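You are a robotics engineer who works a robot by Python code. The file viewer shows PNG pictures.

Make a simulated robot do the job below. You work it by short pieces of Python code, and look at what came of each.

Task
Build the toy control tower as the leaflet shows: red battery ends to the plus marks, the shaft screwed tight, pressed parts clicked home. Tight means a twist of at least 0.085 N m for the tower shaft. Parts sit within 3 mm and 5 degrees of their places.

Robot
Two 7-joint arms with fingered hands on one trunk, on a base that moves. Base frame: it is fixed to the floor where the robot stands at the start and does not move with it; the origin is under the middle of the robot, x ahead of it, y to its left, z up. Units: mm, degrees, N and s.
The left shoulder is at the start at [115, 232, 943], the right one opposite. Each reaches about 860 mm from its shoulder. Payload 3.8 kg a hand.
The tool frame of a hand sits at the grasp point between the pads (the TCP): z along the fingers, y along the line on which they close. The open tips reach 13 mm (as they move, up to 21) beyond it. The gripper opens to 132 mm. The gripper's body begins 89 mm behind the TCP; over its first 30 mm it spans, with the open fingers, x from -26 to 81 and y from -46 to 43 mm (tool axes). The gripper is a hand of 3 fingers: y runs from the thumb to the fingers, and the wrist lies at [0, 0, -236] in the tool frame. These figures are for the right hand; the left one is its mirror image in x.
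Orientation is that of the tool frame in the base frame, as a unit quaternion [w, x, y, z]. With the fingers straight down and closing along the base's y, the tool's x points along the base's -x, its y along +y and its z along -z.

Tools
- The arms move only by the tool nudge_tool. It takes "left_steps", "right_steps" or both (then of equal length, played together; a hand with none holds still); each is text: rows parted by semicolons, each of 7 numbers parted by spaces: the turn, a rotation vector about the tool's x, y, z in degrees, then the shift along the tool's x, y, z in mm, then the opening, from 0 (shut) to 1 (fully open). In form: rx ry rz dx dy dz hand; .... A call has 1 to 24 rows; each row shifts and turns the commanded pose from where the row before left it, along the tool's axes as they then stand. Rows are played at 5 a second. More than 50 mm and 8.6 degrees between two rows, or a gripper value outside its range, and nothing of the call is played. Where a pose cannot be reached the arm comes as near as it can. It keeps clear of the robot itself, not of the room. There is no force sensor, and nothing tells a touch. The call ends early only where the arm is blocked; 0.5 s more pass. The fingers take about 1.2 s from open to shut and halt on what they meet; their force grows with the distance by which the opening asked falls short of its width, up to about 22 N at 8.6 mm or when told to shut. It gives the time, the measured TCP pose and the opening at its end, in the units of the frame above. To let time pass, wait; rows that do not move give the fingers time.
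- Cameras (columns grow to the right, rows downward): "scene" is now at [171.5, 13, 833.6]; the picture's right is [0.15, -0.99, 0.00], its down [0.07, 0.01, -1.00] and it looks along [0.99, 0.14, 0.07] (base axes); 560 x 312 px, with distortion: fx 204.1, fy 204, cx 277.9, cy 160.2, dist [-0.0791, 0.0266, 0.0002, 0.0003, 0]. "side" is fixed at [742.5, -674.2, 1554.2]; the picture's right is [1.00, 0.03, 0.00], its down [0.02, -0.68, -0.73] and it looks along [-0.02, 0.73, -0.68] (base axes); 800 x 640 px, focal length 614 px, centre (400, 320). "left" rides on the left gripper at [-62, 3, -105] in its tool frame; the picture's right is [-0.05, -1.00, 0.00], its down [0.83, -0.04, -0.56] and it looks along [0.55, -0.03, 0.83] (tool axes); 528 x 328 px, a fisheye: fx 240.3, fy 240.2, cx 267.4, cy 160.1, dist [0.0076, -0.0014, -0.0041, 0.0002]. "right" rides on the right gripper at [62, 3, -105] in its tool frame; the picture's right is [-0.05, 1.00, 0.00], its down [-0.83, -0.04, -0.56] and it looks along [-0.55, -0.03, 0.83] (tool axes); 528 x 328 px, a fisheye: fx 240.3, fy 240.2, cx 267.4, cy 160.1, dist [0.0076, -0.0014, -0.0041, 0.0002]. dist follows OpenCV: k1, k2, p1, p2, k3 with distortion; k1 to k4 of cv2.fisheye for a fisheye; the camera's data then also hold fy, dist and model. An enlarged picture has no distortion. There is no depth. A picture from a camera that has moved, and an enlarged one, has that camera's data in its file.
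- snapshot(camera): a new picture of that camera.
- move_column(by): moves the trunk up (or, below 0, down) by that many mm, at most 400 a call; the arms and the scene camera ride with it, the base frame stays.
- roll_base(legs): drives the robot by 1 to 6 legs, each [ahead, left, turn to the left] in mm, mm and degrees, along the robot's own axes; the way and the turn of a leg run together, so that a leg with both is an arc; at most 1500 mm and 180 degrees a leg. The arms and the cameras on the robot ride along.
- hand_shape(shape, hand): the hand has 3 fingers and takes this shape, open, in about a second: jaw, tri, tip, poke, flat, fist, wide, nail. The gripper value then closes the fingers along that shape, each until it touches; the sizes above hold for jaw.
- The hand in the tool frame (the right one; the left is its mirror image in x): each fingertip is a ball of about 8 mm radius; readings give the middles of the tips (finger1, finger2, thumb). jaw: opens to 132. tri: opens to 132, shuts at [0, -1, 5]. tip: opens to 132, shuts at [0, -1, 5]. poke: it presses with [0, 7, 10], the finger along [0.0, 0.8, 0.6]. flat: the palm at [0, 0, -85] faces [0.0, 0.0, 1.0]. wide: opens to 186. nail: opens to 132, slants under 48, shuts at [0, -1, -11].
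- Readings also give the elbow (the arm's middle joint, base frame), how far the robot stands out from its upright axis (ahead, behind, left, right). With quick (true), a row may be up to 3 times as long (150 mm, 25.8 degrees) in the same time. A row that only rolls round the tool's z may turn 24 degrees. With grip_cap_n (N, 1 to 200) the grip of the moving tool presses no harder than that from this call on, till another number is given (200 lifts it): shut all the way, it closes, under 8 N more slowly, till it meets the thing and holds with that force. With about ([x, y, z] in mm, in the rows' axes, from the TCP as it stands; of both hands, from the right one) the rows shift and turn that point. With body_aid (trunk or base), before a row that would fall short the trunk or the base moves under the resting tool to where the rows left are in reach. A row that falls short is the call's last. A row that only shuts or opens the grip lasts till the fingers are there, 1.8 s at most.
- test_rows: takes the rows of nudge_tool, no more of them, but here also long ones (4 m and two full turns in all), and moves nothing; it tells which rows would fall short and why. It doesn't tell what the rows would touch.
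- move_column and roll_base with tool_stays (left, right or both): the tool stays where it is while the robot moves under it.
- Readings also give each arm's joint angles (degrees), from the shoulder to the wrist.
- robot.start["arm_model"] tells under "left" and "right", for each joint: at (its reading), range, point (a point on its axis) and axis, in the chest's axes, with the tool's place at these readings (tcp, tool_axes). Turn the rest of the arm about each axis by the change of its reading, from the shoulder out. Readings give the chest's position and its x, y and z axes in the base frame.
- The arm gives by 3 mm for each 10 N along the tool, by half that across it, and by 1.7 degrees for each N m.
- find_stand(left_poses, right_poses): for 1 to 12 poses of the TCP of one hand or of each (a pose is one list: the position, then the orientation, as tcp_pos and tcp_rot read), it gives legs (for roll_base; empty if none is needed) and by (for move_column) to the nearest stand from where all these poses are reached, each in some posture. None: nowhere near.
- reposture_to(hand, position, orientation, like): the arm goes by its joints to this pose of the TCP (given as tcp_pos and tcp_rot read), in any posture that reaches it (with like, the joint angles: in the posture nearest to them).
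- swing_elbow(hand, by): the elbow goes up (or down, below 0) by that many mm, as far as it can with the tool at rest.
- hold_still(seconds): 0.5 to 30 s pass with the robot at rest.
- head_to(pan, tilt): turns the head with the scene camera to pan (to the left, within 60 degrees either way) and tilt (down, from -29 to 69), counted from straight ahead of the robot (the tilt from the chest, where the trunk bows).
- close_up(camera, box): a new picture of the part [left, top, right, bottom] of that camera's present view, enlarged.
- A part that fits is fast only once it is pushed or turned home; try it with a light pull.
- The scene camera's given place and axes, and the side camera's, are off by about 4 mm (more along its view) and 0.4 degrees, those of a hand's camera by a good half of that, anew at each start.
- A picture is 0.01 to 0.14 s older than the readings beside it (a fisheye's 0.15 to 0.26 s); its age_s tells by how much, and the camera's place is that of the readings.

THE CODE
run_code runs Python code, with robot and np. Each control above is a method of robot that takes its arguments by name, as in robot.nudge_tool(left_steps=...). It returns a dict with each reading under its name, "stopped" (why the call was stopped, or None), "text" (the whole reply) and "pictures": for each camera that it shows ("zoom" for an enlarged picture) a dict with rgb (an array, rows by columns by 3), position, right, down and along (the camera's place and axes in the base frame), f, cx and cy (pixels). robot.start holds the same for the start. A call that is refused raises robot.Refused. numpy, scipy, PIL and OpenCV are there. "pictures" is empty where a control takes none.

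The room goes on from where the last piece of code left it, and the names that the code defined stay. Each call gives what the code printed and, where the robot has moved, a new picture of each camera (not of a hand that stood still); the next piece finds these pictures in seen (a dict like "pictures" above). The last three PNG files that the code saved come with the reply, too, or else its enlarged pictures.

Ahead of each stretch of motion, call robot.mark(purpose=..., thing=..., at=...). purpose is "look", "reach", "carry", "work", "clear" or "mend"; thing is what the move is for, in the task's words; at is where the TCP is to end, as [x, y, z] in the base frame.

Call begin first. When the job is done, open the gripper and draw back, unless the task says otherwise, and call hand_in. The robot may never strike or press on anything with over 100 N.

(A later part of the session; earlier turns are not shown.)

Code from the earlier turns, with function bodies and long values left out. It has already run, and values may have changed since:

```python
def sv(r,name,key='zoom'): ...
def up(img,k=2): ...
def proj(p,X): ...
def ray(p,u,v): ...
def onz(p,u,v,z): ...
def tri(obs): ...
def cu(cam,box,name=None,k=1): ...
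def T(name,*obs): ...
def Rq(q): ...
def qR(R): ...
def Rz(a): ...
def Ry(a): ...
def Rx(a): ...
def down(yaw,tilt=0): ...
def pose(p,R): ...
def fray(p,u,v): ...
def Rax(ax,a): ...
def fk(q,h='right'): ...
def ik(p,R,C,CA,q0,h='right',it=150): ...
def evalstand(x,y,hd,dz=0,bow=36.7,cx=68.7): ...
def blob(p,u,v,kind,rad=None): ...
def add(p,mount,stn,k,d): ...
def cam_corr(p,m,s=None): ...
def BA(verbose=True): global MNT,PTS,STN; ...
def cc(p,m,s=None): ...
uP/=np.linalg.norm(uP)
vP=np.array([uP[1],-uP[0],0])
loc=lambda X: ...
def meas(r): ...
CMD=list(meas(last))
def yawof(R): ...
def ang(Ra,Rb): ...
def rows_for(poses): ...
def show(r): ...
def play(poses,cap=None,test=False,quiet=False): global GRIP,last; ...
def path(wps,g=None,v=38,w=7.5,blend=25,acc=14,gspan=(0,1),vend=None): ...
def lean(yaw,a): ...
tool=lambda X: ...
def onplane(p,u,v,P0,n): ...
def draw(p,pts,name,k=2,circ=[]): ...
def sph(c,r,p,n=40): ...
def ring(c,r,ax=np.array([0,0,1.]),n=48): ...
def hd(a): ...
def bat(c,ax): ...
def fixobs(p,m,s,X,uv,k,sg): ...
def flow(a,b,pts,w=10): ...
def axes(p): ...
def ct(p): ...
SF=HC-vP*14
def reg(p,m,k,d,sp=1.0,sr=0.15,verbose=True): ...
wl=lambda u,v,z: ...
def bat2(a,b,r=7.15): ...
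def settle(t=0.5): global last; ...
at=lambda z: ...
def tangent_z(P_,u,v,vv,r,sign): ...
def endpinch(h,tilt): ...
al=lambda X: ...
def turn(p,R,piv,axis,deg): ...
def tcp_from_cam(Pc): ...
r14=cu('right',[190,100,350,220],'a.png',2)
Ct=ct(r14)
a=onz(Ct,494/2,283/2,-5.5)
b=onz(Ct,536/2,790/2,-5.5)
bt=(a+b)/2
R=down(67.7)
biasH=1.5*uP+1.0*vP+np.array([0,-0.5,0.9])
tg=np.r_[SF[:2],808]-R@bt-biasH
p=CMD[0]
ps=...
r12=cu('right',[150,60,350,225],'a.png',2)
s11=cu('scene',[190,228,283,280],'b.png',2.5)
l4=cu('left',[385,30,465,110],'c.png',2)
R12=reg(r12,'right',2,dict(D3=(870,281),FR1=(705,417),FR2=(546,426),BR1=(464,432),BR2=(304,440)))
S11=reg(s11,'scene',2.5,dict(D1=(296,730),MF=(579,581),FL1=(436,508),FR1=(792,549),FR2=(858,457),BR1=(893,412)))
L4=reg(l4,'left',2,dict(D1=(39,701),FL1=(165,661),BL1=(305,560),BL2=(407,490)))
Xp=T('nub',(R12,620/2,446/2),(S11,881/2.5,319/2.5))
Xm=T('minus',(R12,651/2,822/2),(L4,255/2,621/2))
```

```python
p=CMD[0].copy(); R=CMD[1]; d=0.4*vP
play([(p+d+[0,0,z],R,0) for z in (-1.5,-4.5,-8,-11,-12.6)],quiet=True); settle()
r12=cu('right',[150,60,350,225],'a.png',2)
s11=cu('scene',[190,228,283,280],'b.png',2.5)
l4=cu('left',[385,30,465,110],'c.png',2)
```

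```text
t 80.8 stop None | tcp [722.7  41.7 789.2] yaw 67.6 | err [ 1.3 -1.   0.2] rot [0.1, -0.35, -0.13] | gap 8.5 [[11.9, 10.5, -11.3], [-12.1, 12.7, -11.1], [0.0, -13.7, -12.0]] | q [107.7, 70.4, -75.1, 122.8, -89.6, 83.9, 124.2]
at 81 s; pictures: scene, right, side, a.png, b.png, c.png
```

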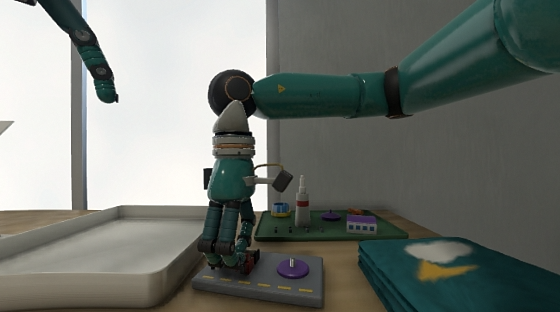

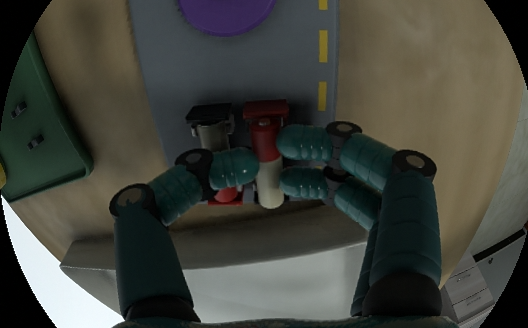

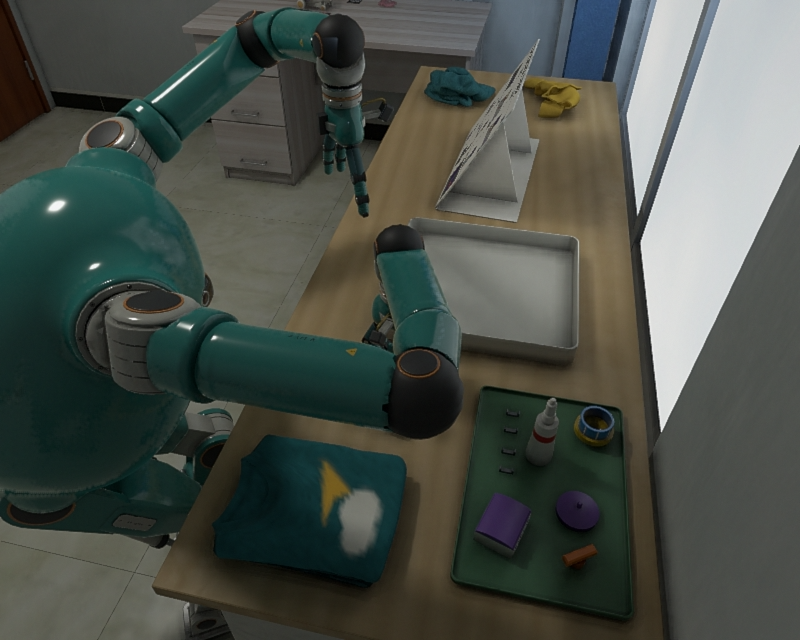

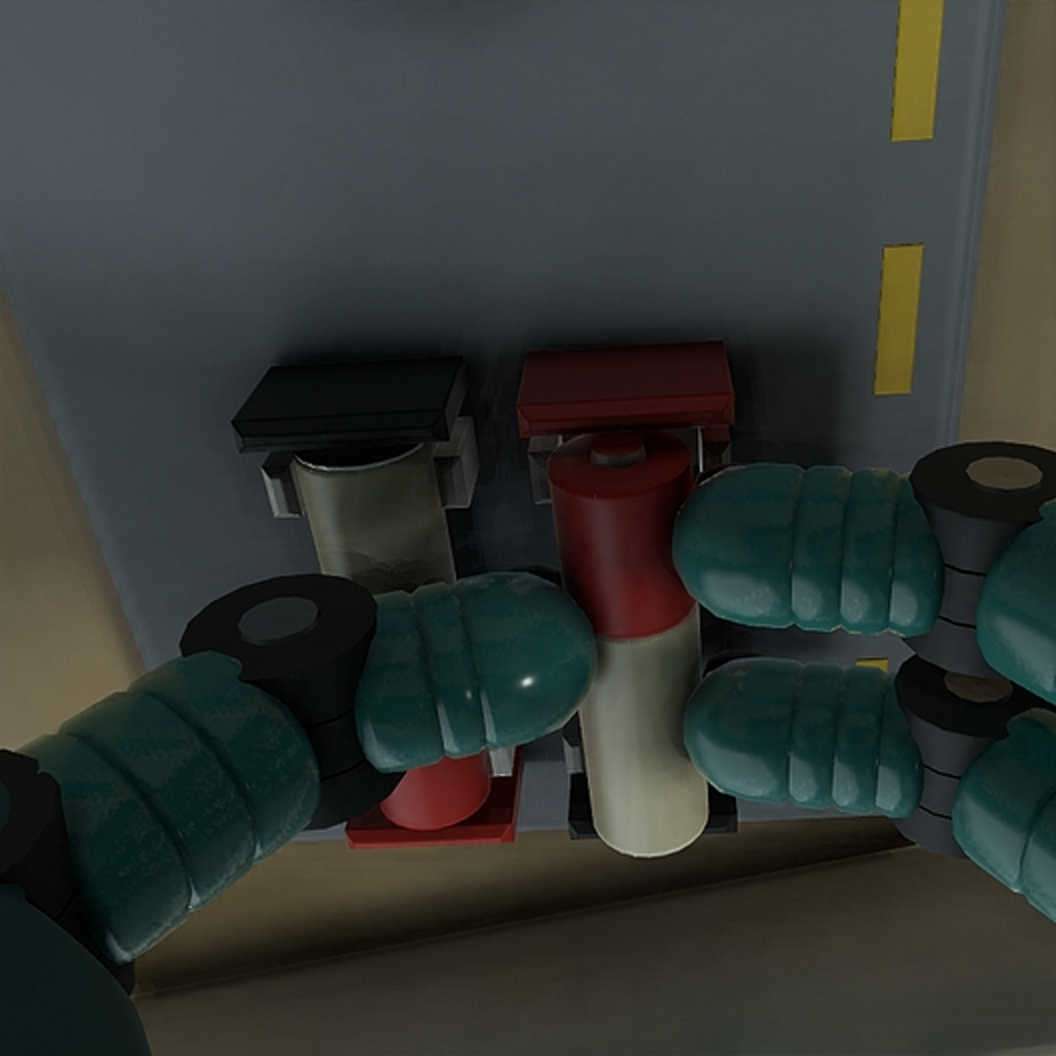

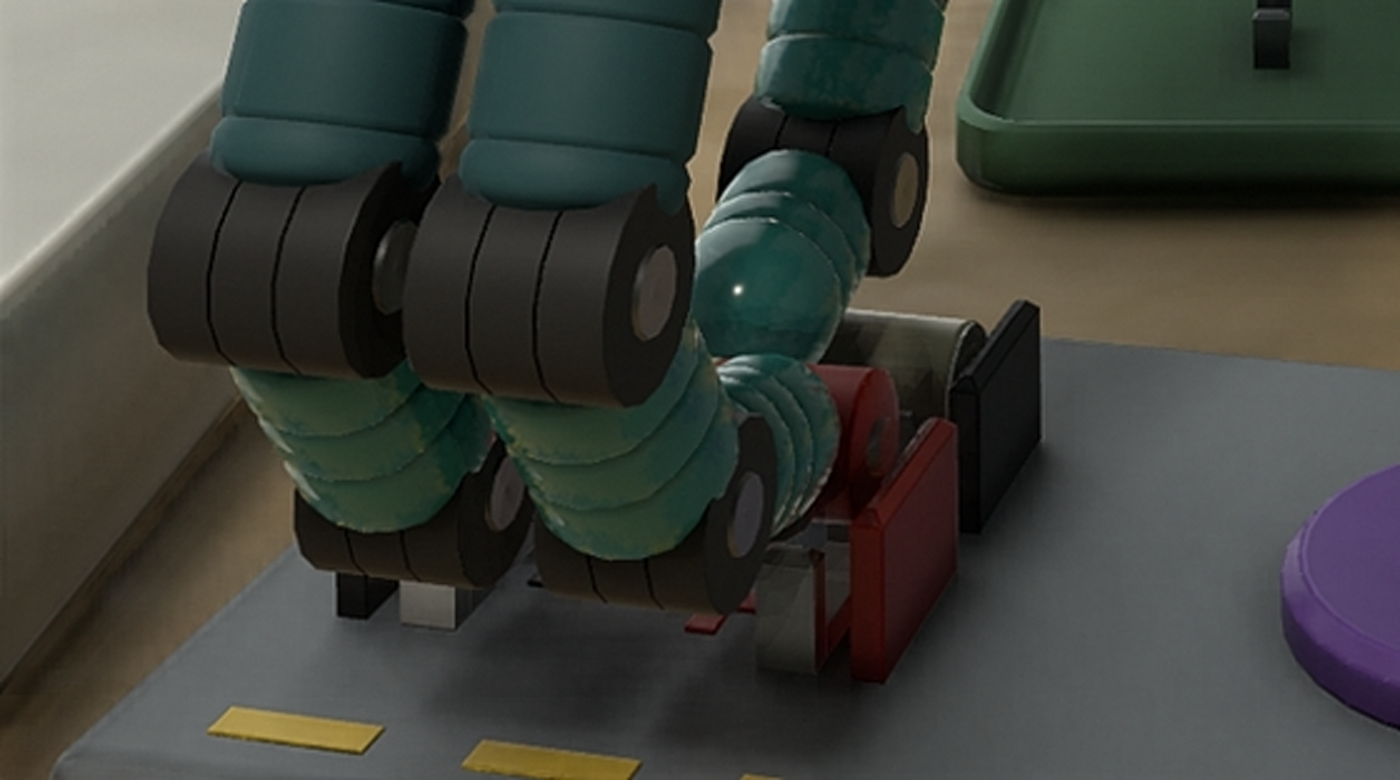

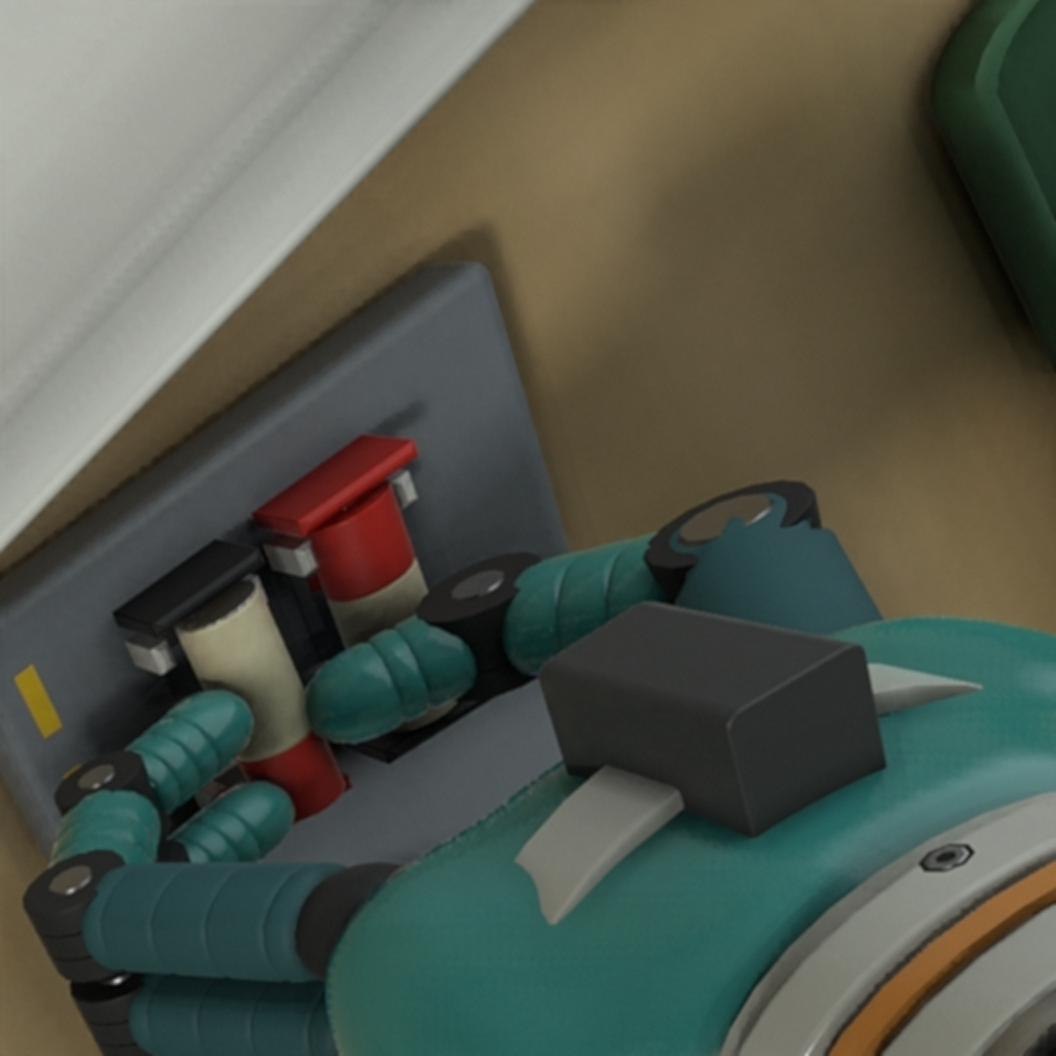

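```python
p=CMD[0].copy(); R=CMD[1]
robot.mark(purpose='clear',thing='battery',at=list(p+[0,0,2]))
play([(p+[0,0,0.6],R,0.135),(p+[0,0,1.6],R,0.135),(p+[0,0,2.2],R,0.135)],quiet=True); settle()
r12=cu('right',[150,60,350,225],'a.png',2)
s11=cu('scene',[190,228,283,280],'b.png',2.5)
```

```text
t 82.9 stop None | tcp [723.2  44.2 791.6] yaw 67.6 | err [1.8 1.5 0.4] rot [0.1, -0.35, -0.13] | gap 17.7 [[11.8, 17.6, -10.9], [-12.7, 17.1, -11.0], [0.1, -18.7, -11.4]] | q [108.0, 70.3, -74.9, 122.6, -89.2, 84.1, 124.2]
at 83 s; pictures: scene, right, side, a.png, b.png
```

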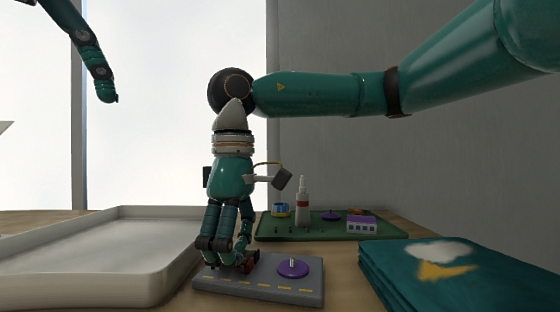

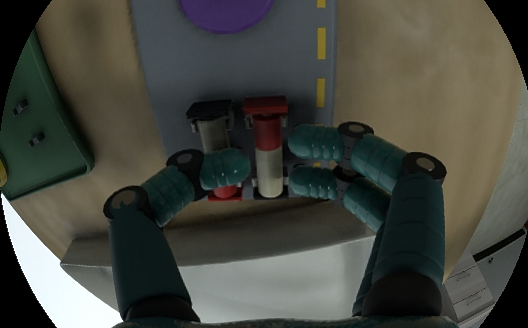

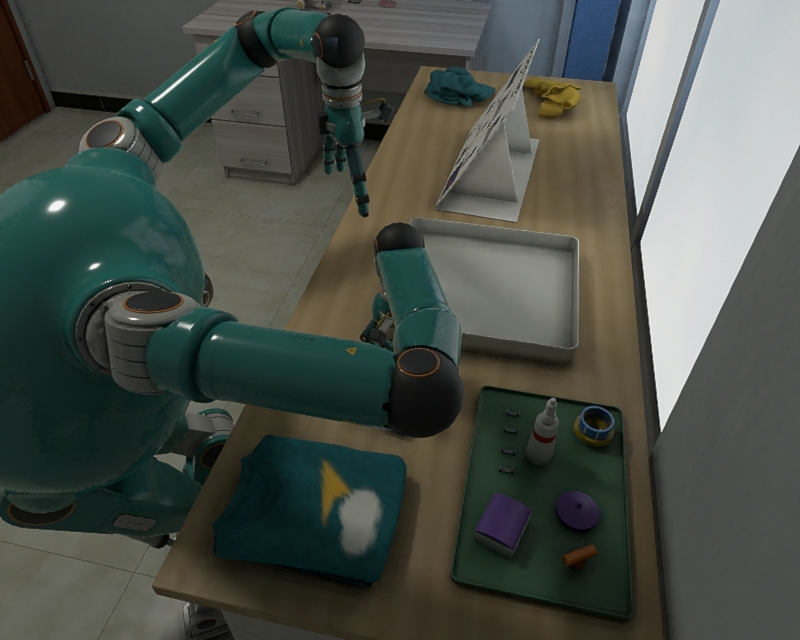

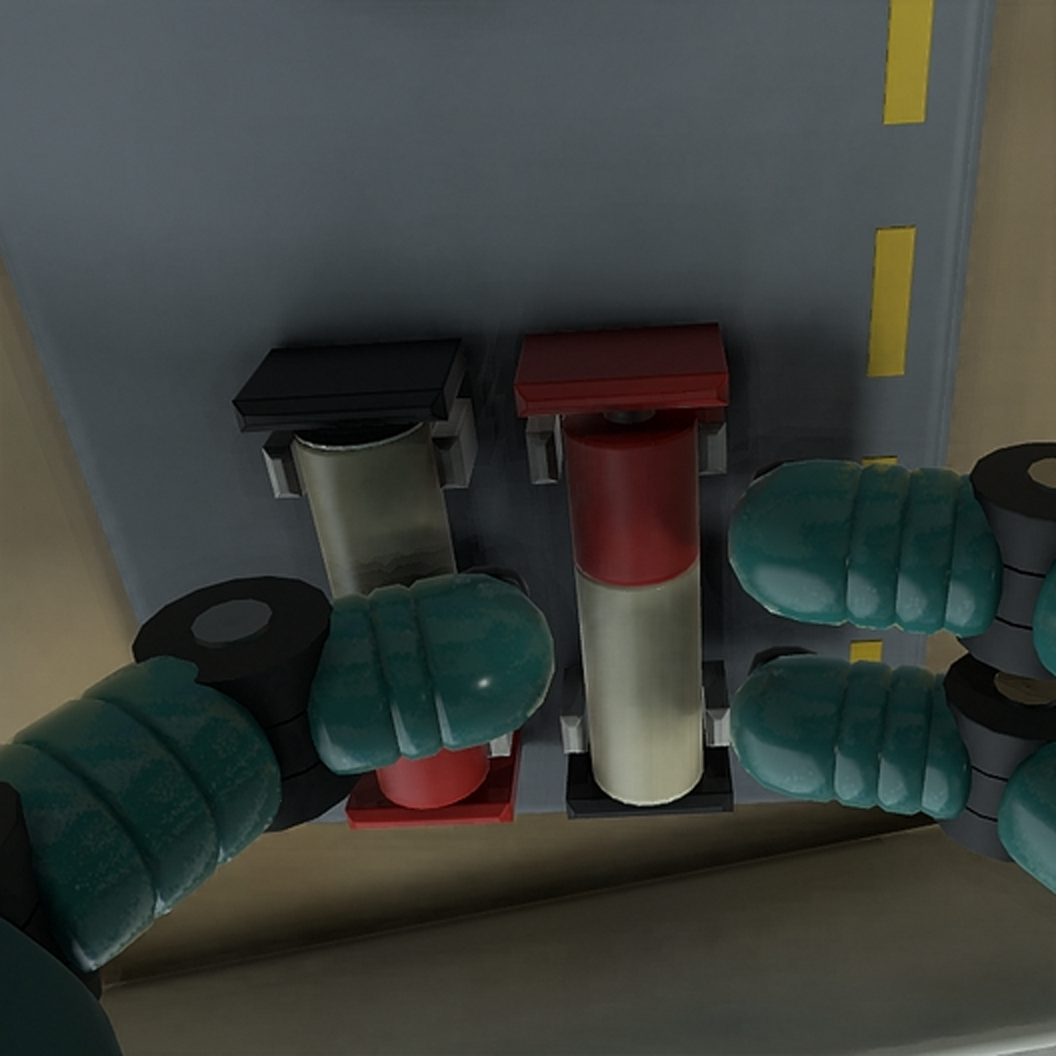

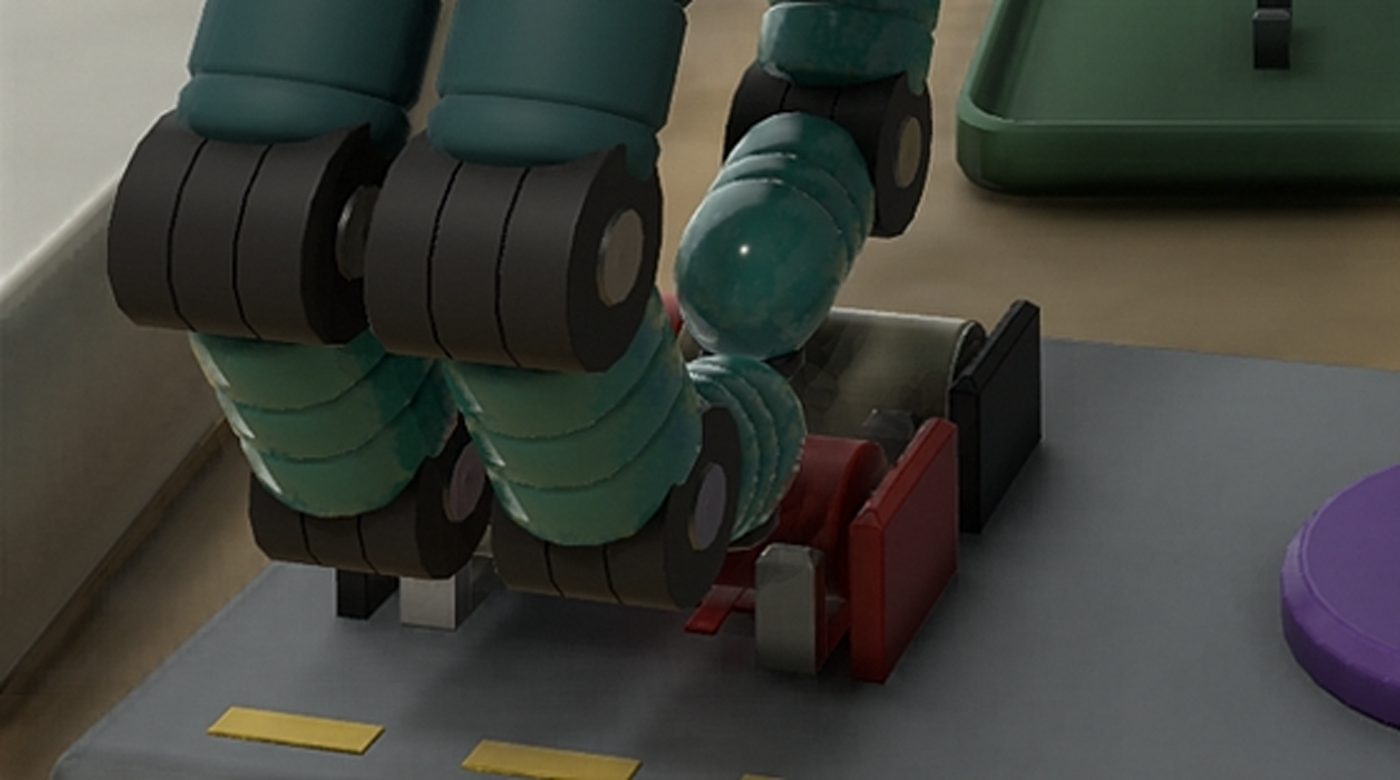

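```python
p=CMD[0]+uP*4.5; R=CMD[1]
robot.mark(purpose='work',thing='battery',at=[p[0],p[1],789])
at=lambda z:np.r_[p[:2],z]
play([(at(794.5)-uP*2,R,0.135),(at(797),R,0.135),(at(797),R,0.0),(at(794),R,0),(at(790),R,0),(at(786.5),R,0),(at(784),R,0),(at(783),R,0)],cap=200)
s12=cu('scene',[190,228,283,280],'b.png',2.5)
```

```text
t 85.9 stop None | tcp [724.4  47.8 789.1] yaw 67.7 | err [1.2 1.  6.1] rot [0.16, -0.03, -0.03] | gap 0.0 [[12.6, 1.6, -13.9], [-11.7, 0.8, -14.0], [-0.2, -2.5, -15.2]] | q [108.2, 69.5, -75.5, 121.5, -89.2, 83.8, 123.8]
at 86 s; pictures: scene, right, side, b.png
```

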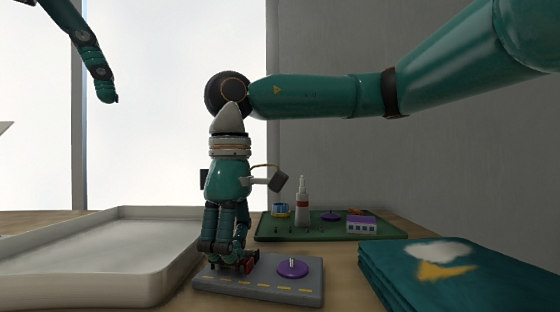

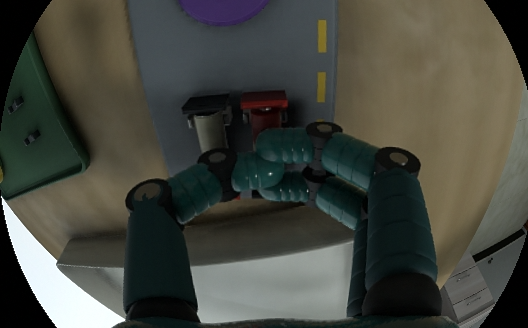

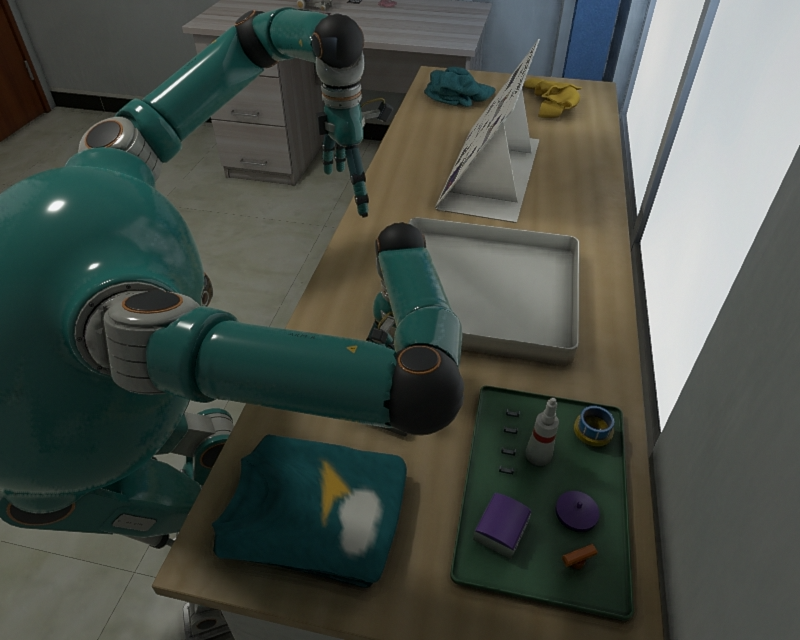

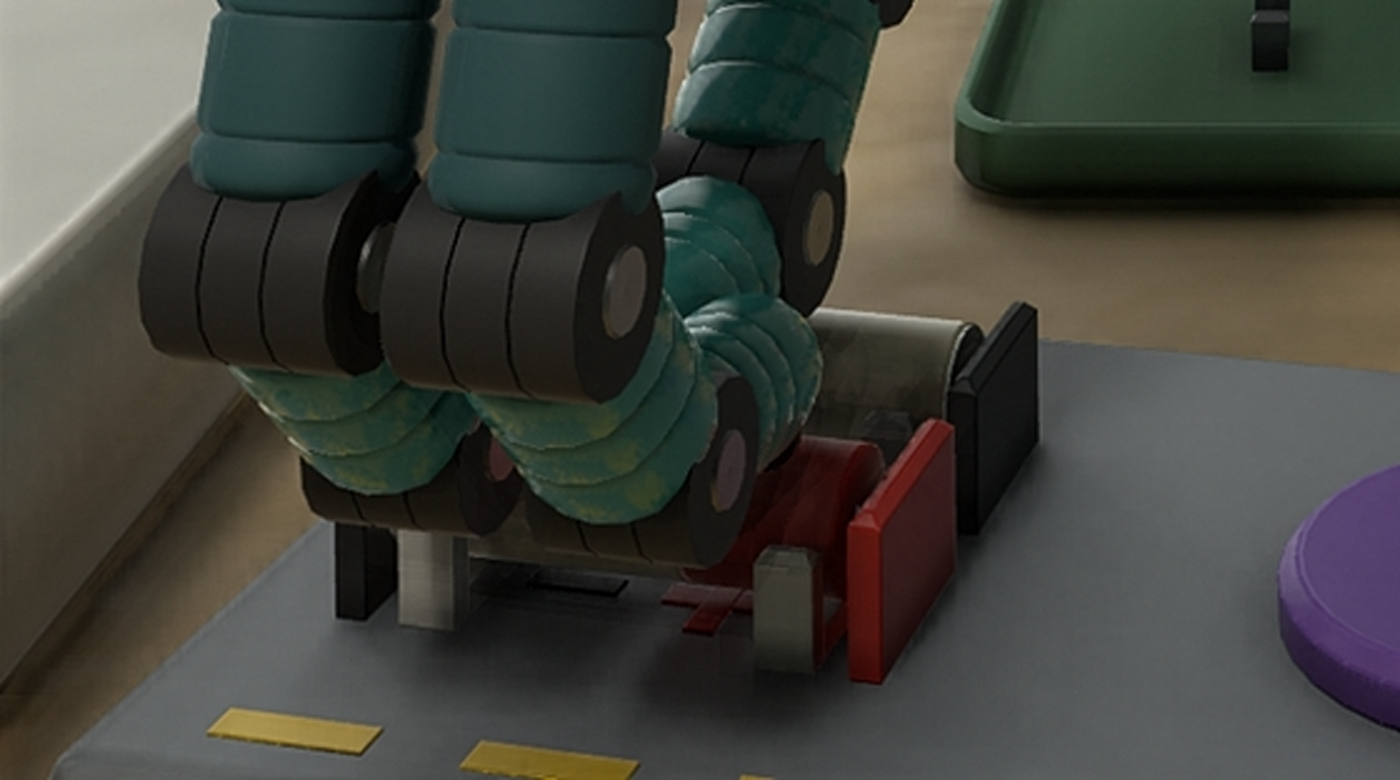

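```python
robot.mark(purpose='clear',thing='battery',at=[732,30,832])
p=CMD[0].copy(); R=CMD[1]
play(path([(np.r_[p[:2],808],R),(np.r_[p[:2]+[8,-16],832],down(67))],v=22,acc=12,blend=10),quiet=True)
last=robot.hand_shape(shape='jaw',hand='right'); GRIP=1.0
r13=cu('right',[150,40,340,200],'c.png',2)
s13=cu('scene',[190,228,283,280],'b.png',2.5)
cb=np.array([873.6,-246.2,784.]); Rb_=down(62.1); bias=np.array([-0.3,0,1.5])
robot.mark(purpose='reach',thing='terminal building',at=list(cb))
ps=path([(np.array([800,-120,840.]),down(64.5)),(cb-bias+[-6,10,46],Rb_),(cb-bias+[0,0,32],Rb_)],g=0.53,v=42,acc=14,blend=25,gspan=(0,0.6),vend=8)
print(len(ps)); play(ps,cap=12,quiet=True); settle()
r14=cu('right',[150,30,390,230],'a.png',2)
```

```text
12
t 91.6 stop None | tcp [ 873.8 -245.3  815.6] yaw 62.0 | err [-0.1  0.9  1.1] rot [-0.35, -0.08, -0.09] | gap 70.6 [[12.4, 41.8, 4.3], [-12.8, 42.6, 4.7], [-0.1, -43.4, 3.6]] | q [94.5, 107.8, -73.2, 100.9, -77.0, 77.9, 69.2]
at 92 s; pictures: scene, right, side, c.png, b.png, a.png
```

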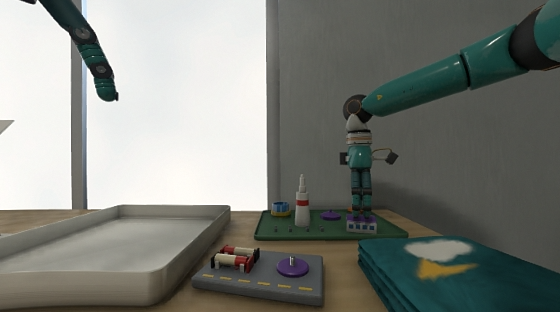

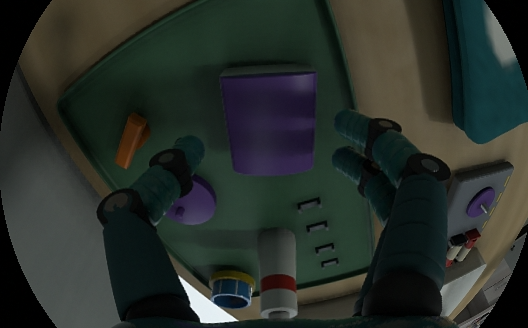

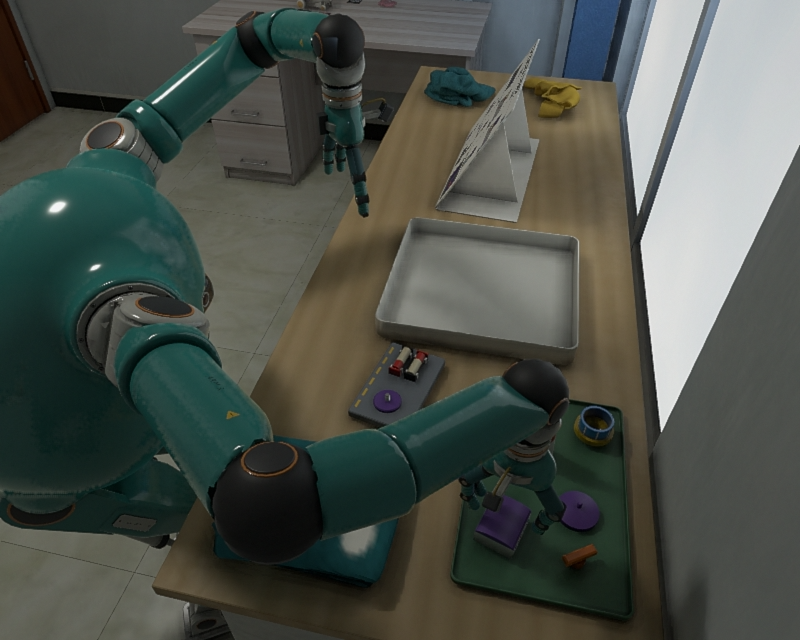

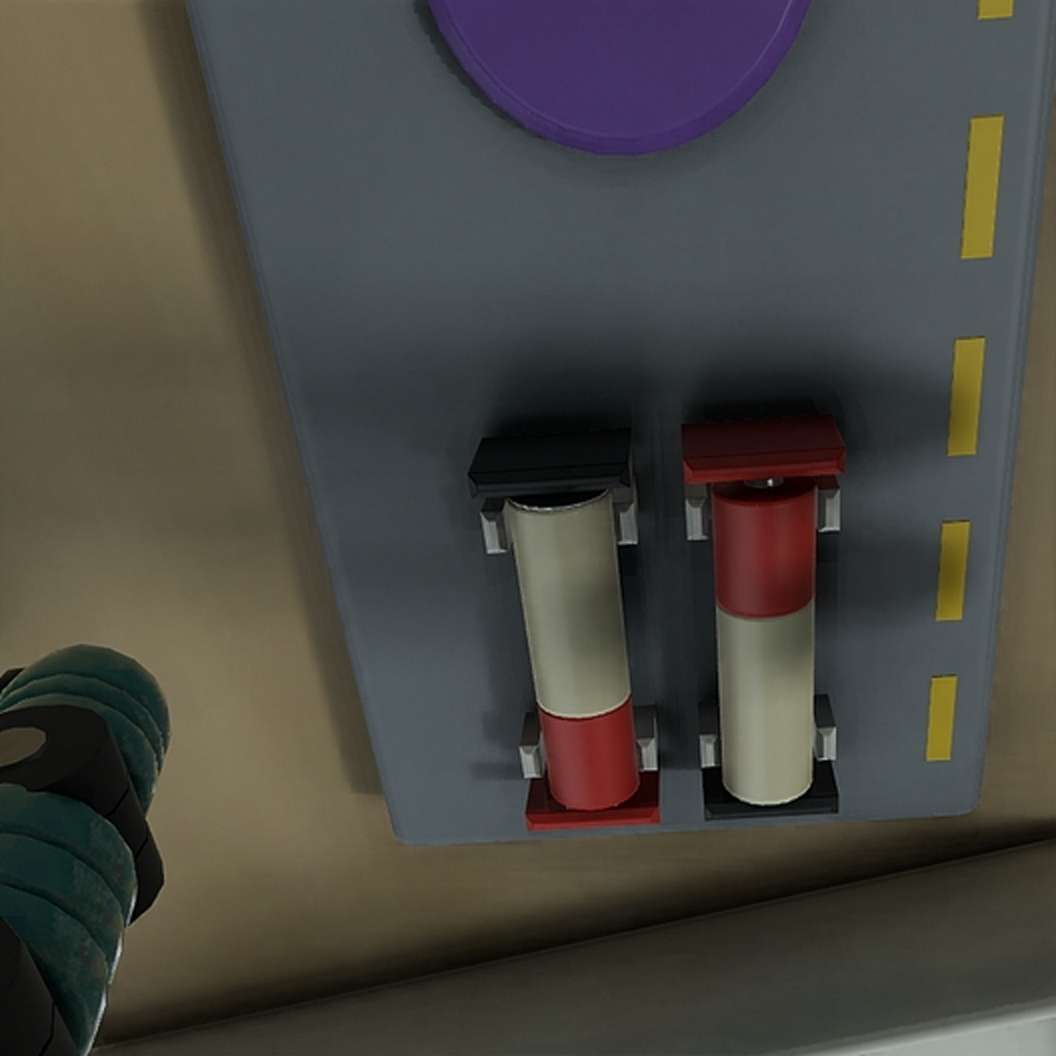

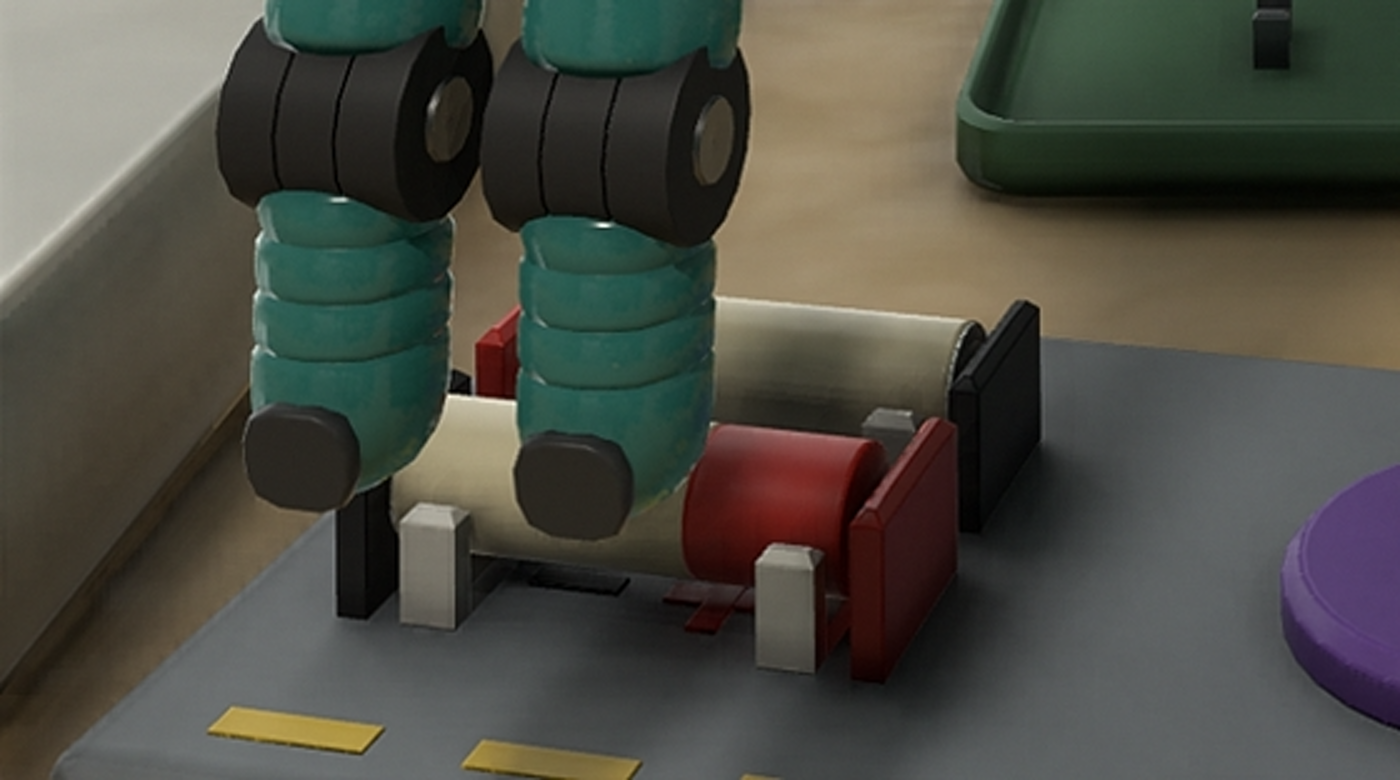

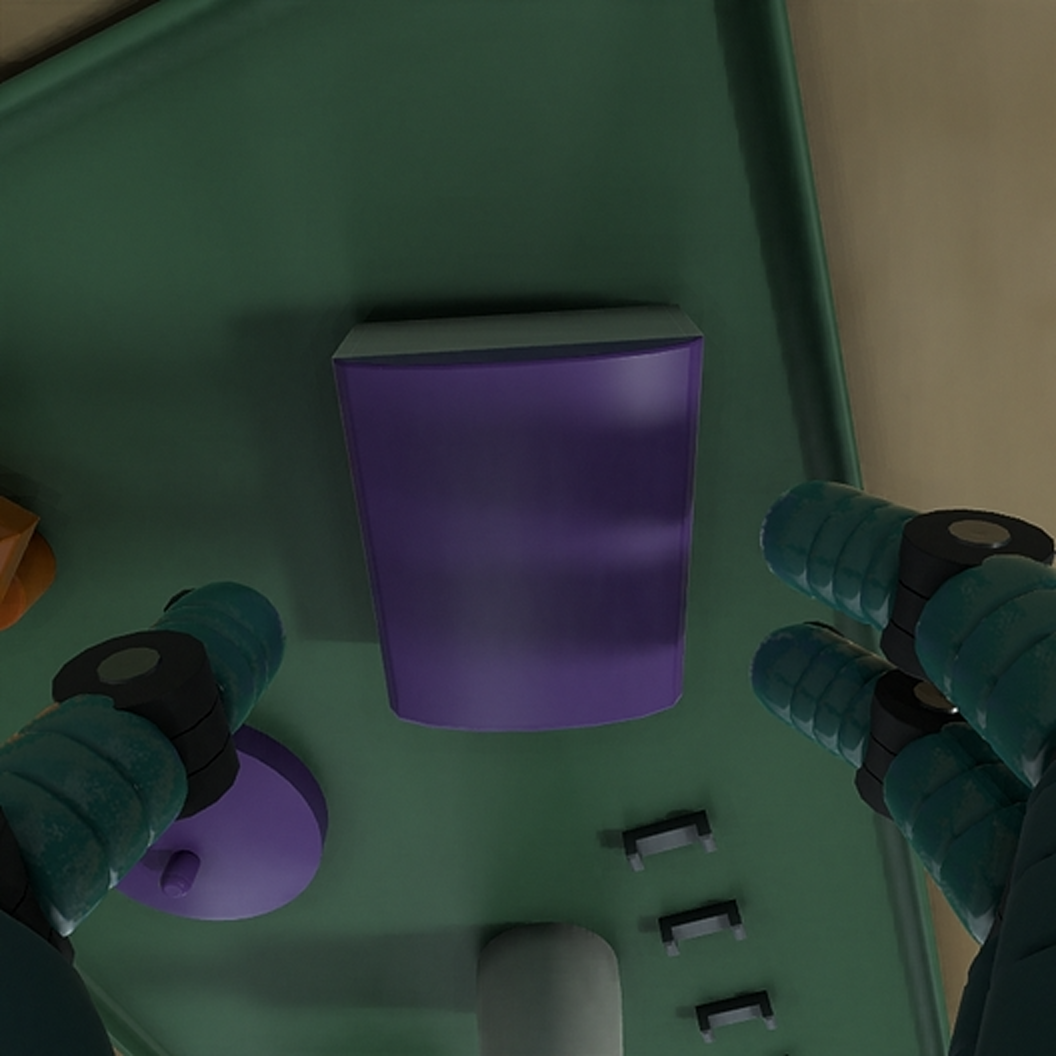

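```python
R14=cc(r14,'right')
cs=np.array([onz(R14,u/2,v/2,788.7) for u,v in [(704,337),(332,358),(391,709),(682,697)]]); print(cs,cs.mean(0))
print([round(np.linalg.norm(cs[i]-cs[(i+1)%4]),1) for i in range(4)],np.degrees(np.arctan2(*(cs[3]+cs[2]-cs[0]-cs[1])[1::-1])))
tpv,_=tcp_from_cam(R14); d=cs.mean(0)-tpv; print('offset',d)
tg=CMD[0]+np.r_[np.clip(d[:2],-2,2),-32]
play(path([(tg,CMD[1])],v=14,acc=7,vend=4)+[(tg,CMD[1],0.33),(tg,CMD[1],0.33)],cap=12,quiet=True); settle()
r15=cu('right',[150,50,390,230],'a.png',2)
s15=cu('scene',[320,195,413,247],'b.png',2.5)
```

```text
[[ 833.8 -263.3  788.7]
 [ 882.1 -289.   788.7]
 [ 912.1 -232.3  788.7]
 [ 863.8 -206.3  788.7]] [ 873.  -247.7  788.7]
[np.float64(54.8), np.float64(64.2), np.float64(54.8), np.float64(64.5)] 62.21290035436275
offset [ -2.   -1.8 -26.7]
t 94.4 stop None | tcp [ 872.  -248.1  784.8] yaw 62.0 | err [ 0.1 -0.1  2.3] rot [-0.35, -0.08, -0.09] | gap 50.8 [[12.5, 33.9, 5.1], [-11.8, 33.7, 4.9], [-0.4, -32.7, 4.1]] | q [91.1, 107.1, -74.9, 101.5, -78.3, 72.7, 69.3]
at 94 s; pictures: scene, right, side, a.png, b.png
```

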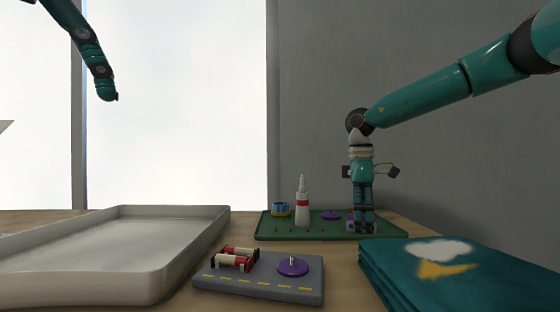

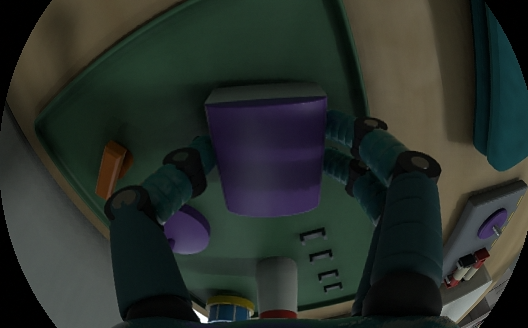

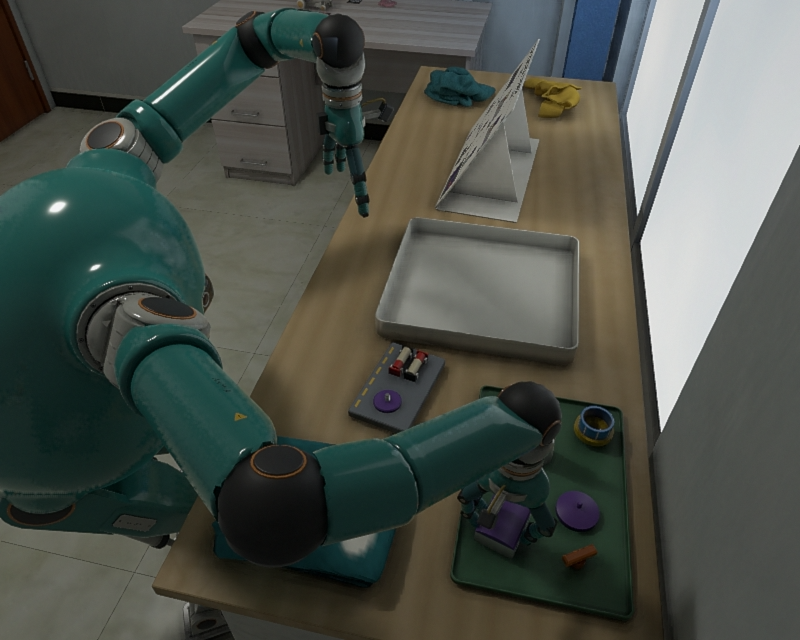

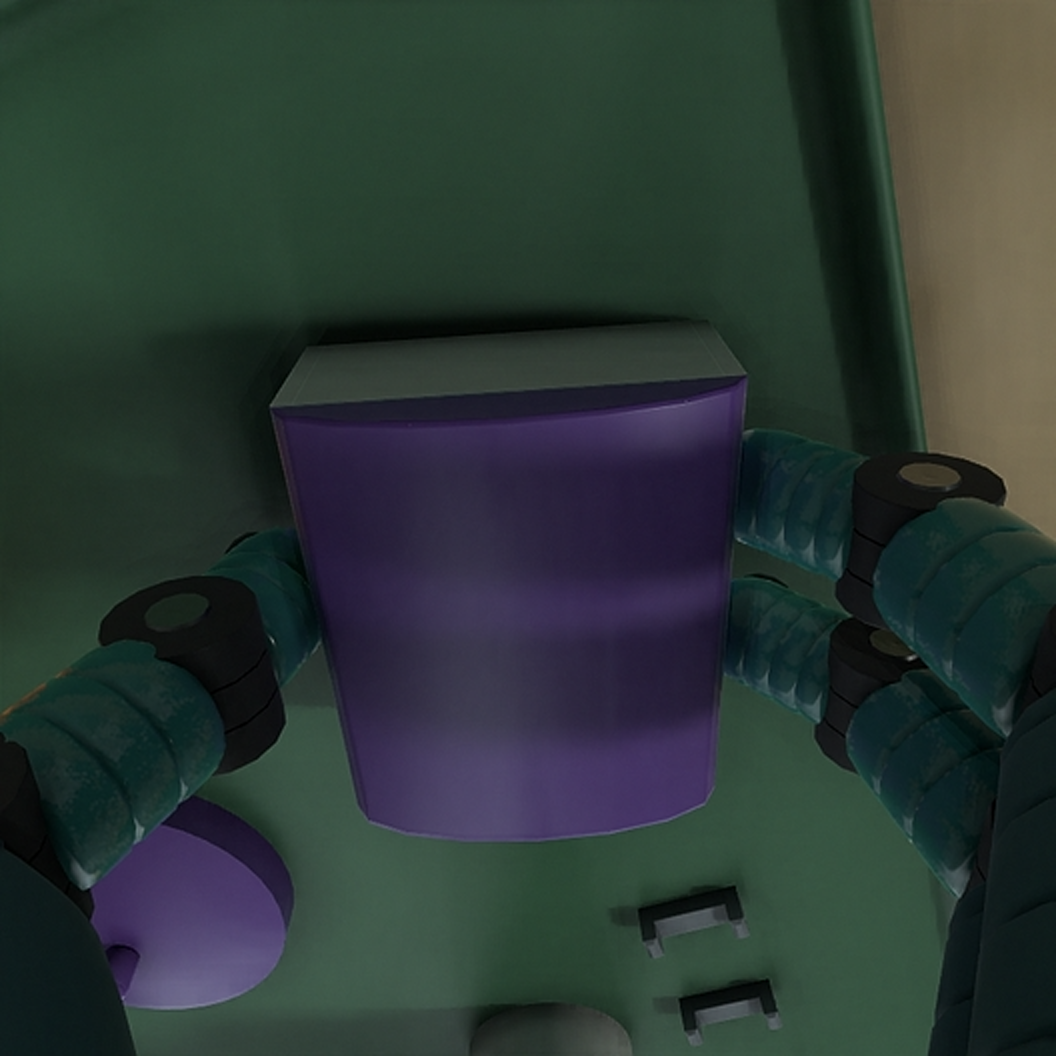

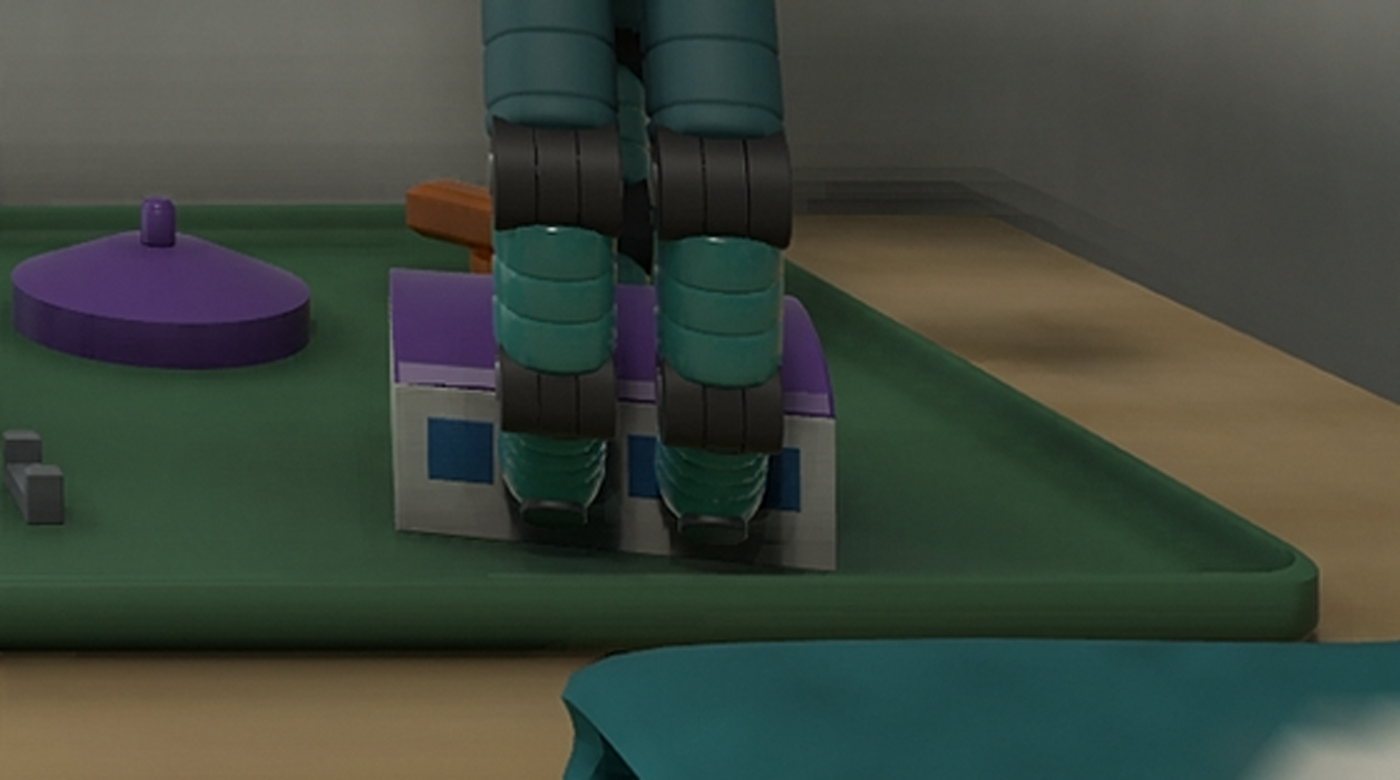

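```python
robot.mark(purpose='carry',thing='terminal building',at=[738.7,42.3,798])
p=CMD[0].copy(); R=CMD[1]
play([(p+[0,0,z],R,0.33) for z in (3,10,18,23)],quiet=True)
r16=cu('right',[150,50,390,230]); settle(1.0)
r17=cu('right',[150,50,390,230],'a.png',2)
pts=np.array([(372,188),(136,203),(354,160),(154,173),(356,398),(182,408)],float)
print(flow(r15['rgb'],r16['rgb'],pts,6),flow(r16['rgb'],r17['rgb'],pts,6))
```

```text
t 96.5 stop None | tcp [ 870.5 -247.4  807.6] yaw 62.0 | err [-1.4  0.6  2.1] rot [-0.35, -0.08, -0.09] | gap 50.8 [[12.5, 33.9, 5.1], [-11.8, 33.7, 4.9], [-0.4, -32.7, 4.1]] | q [92.6, 108.2, -72.9, 101.7, -77.2, 76.2, 69.2]
[[0.45, 0.01], [-35.41, 4.54], [-57.81, -2.21], [14.07, -7.31], [-0.3, -0.23], [0.3, -0.17]] [[0.1, -0.02], [-0.09, 0.05], [0.04, -0.32], [0.1, -0.24], [0.2, -0.48], [-0.05, -0.14]]
at 97 s; pictures: scene, right, side, a.png
```

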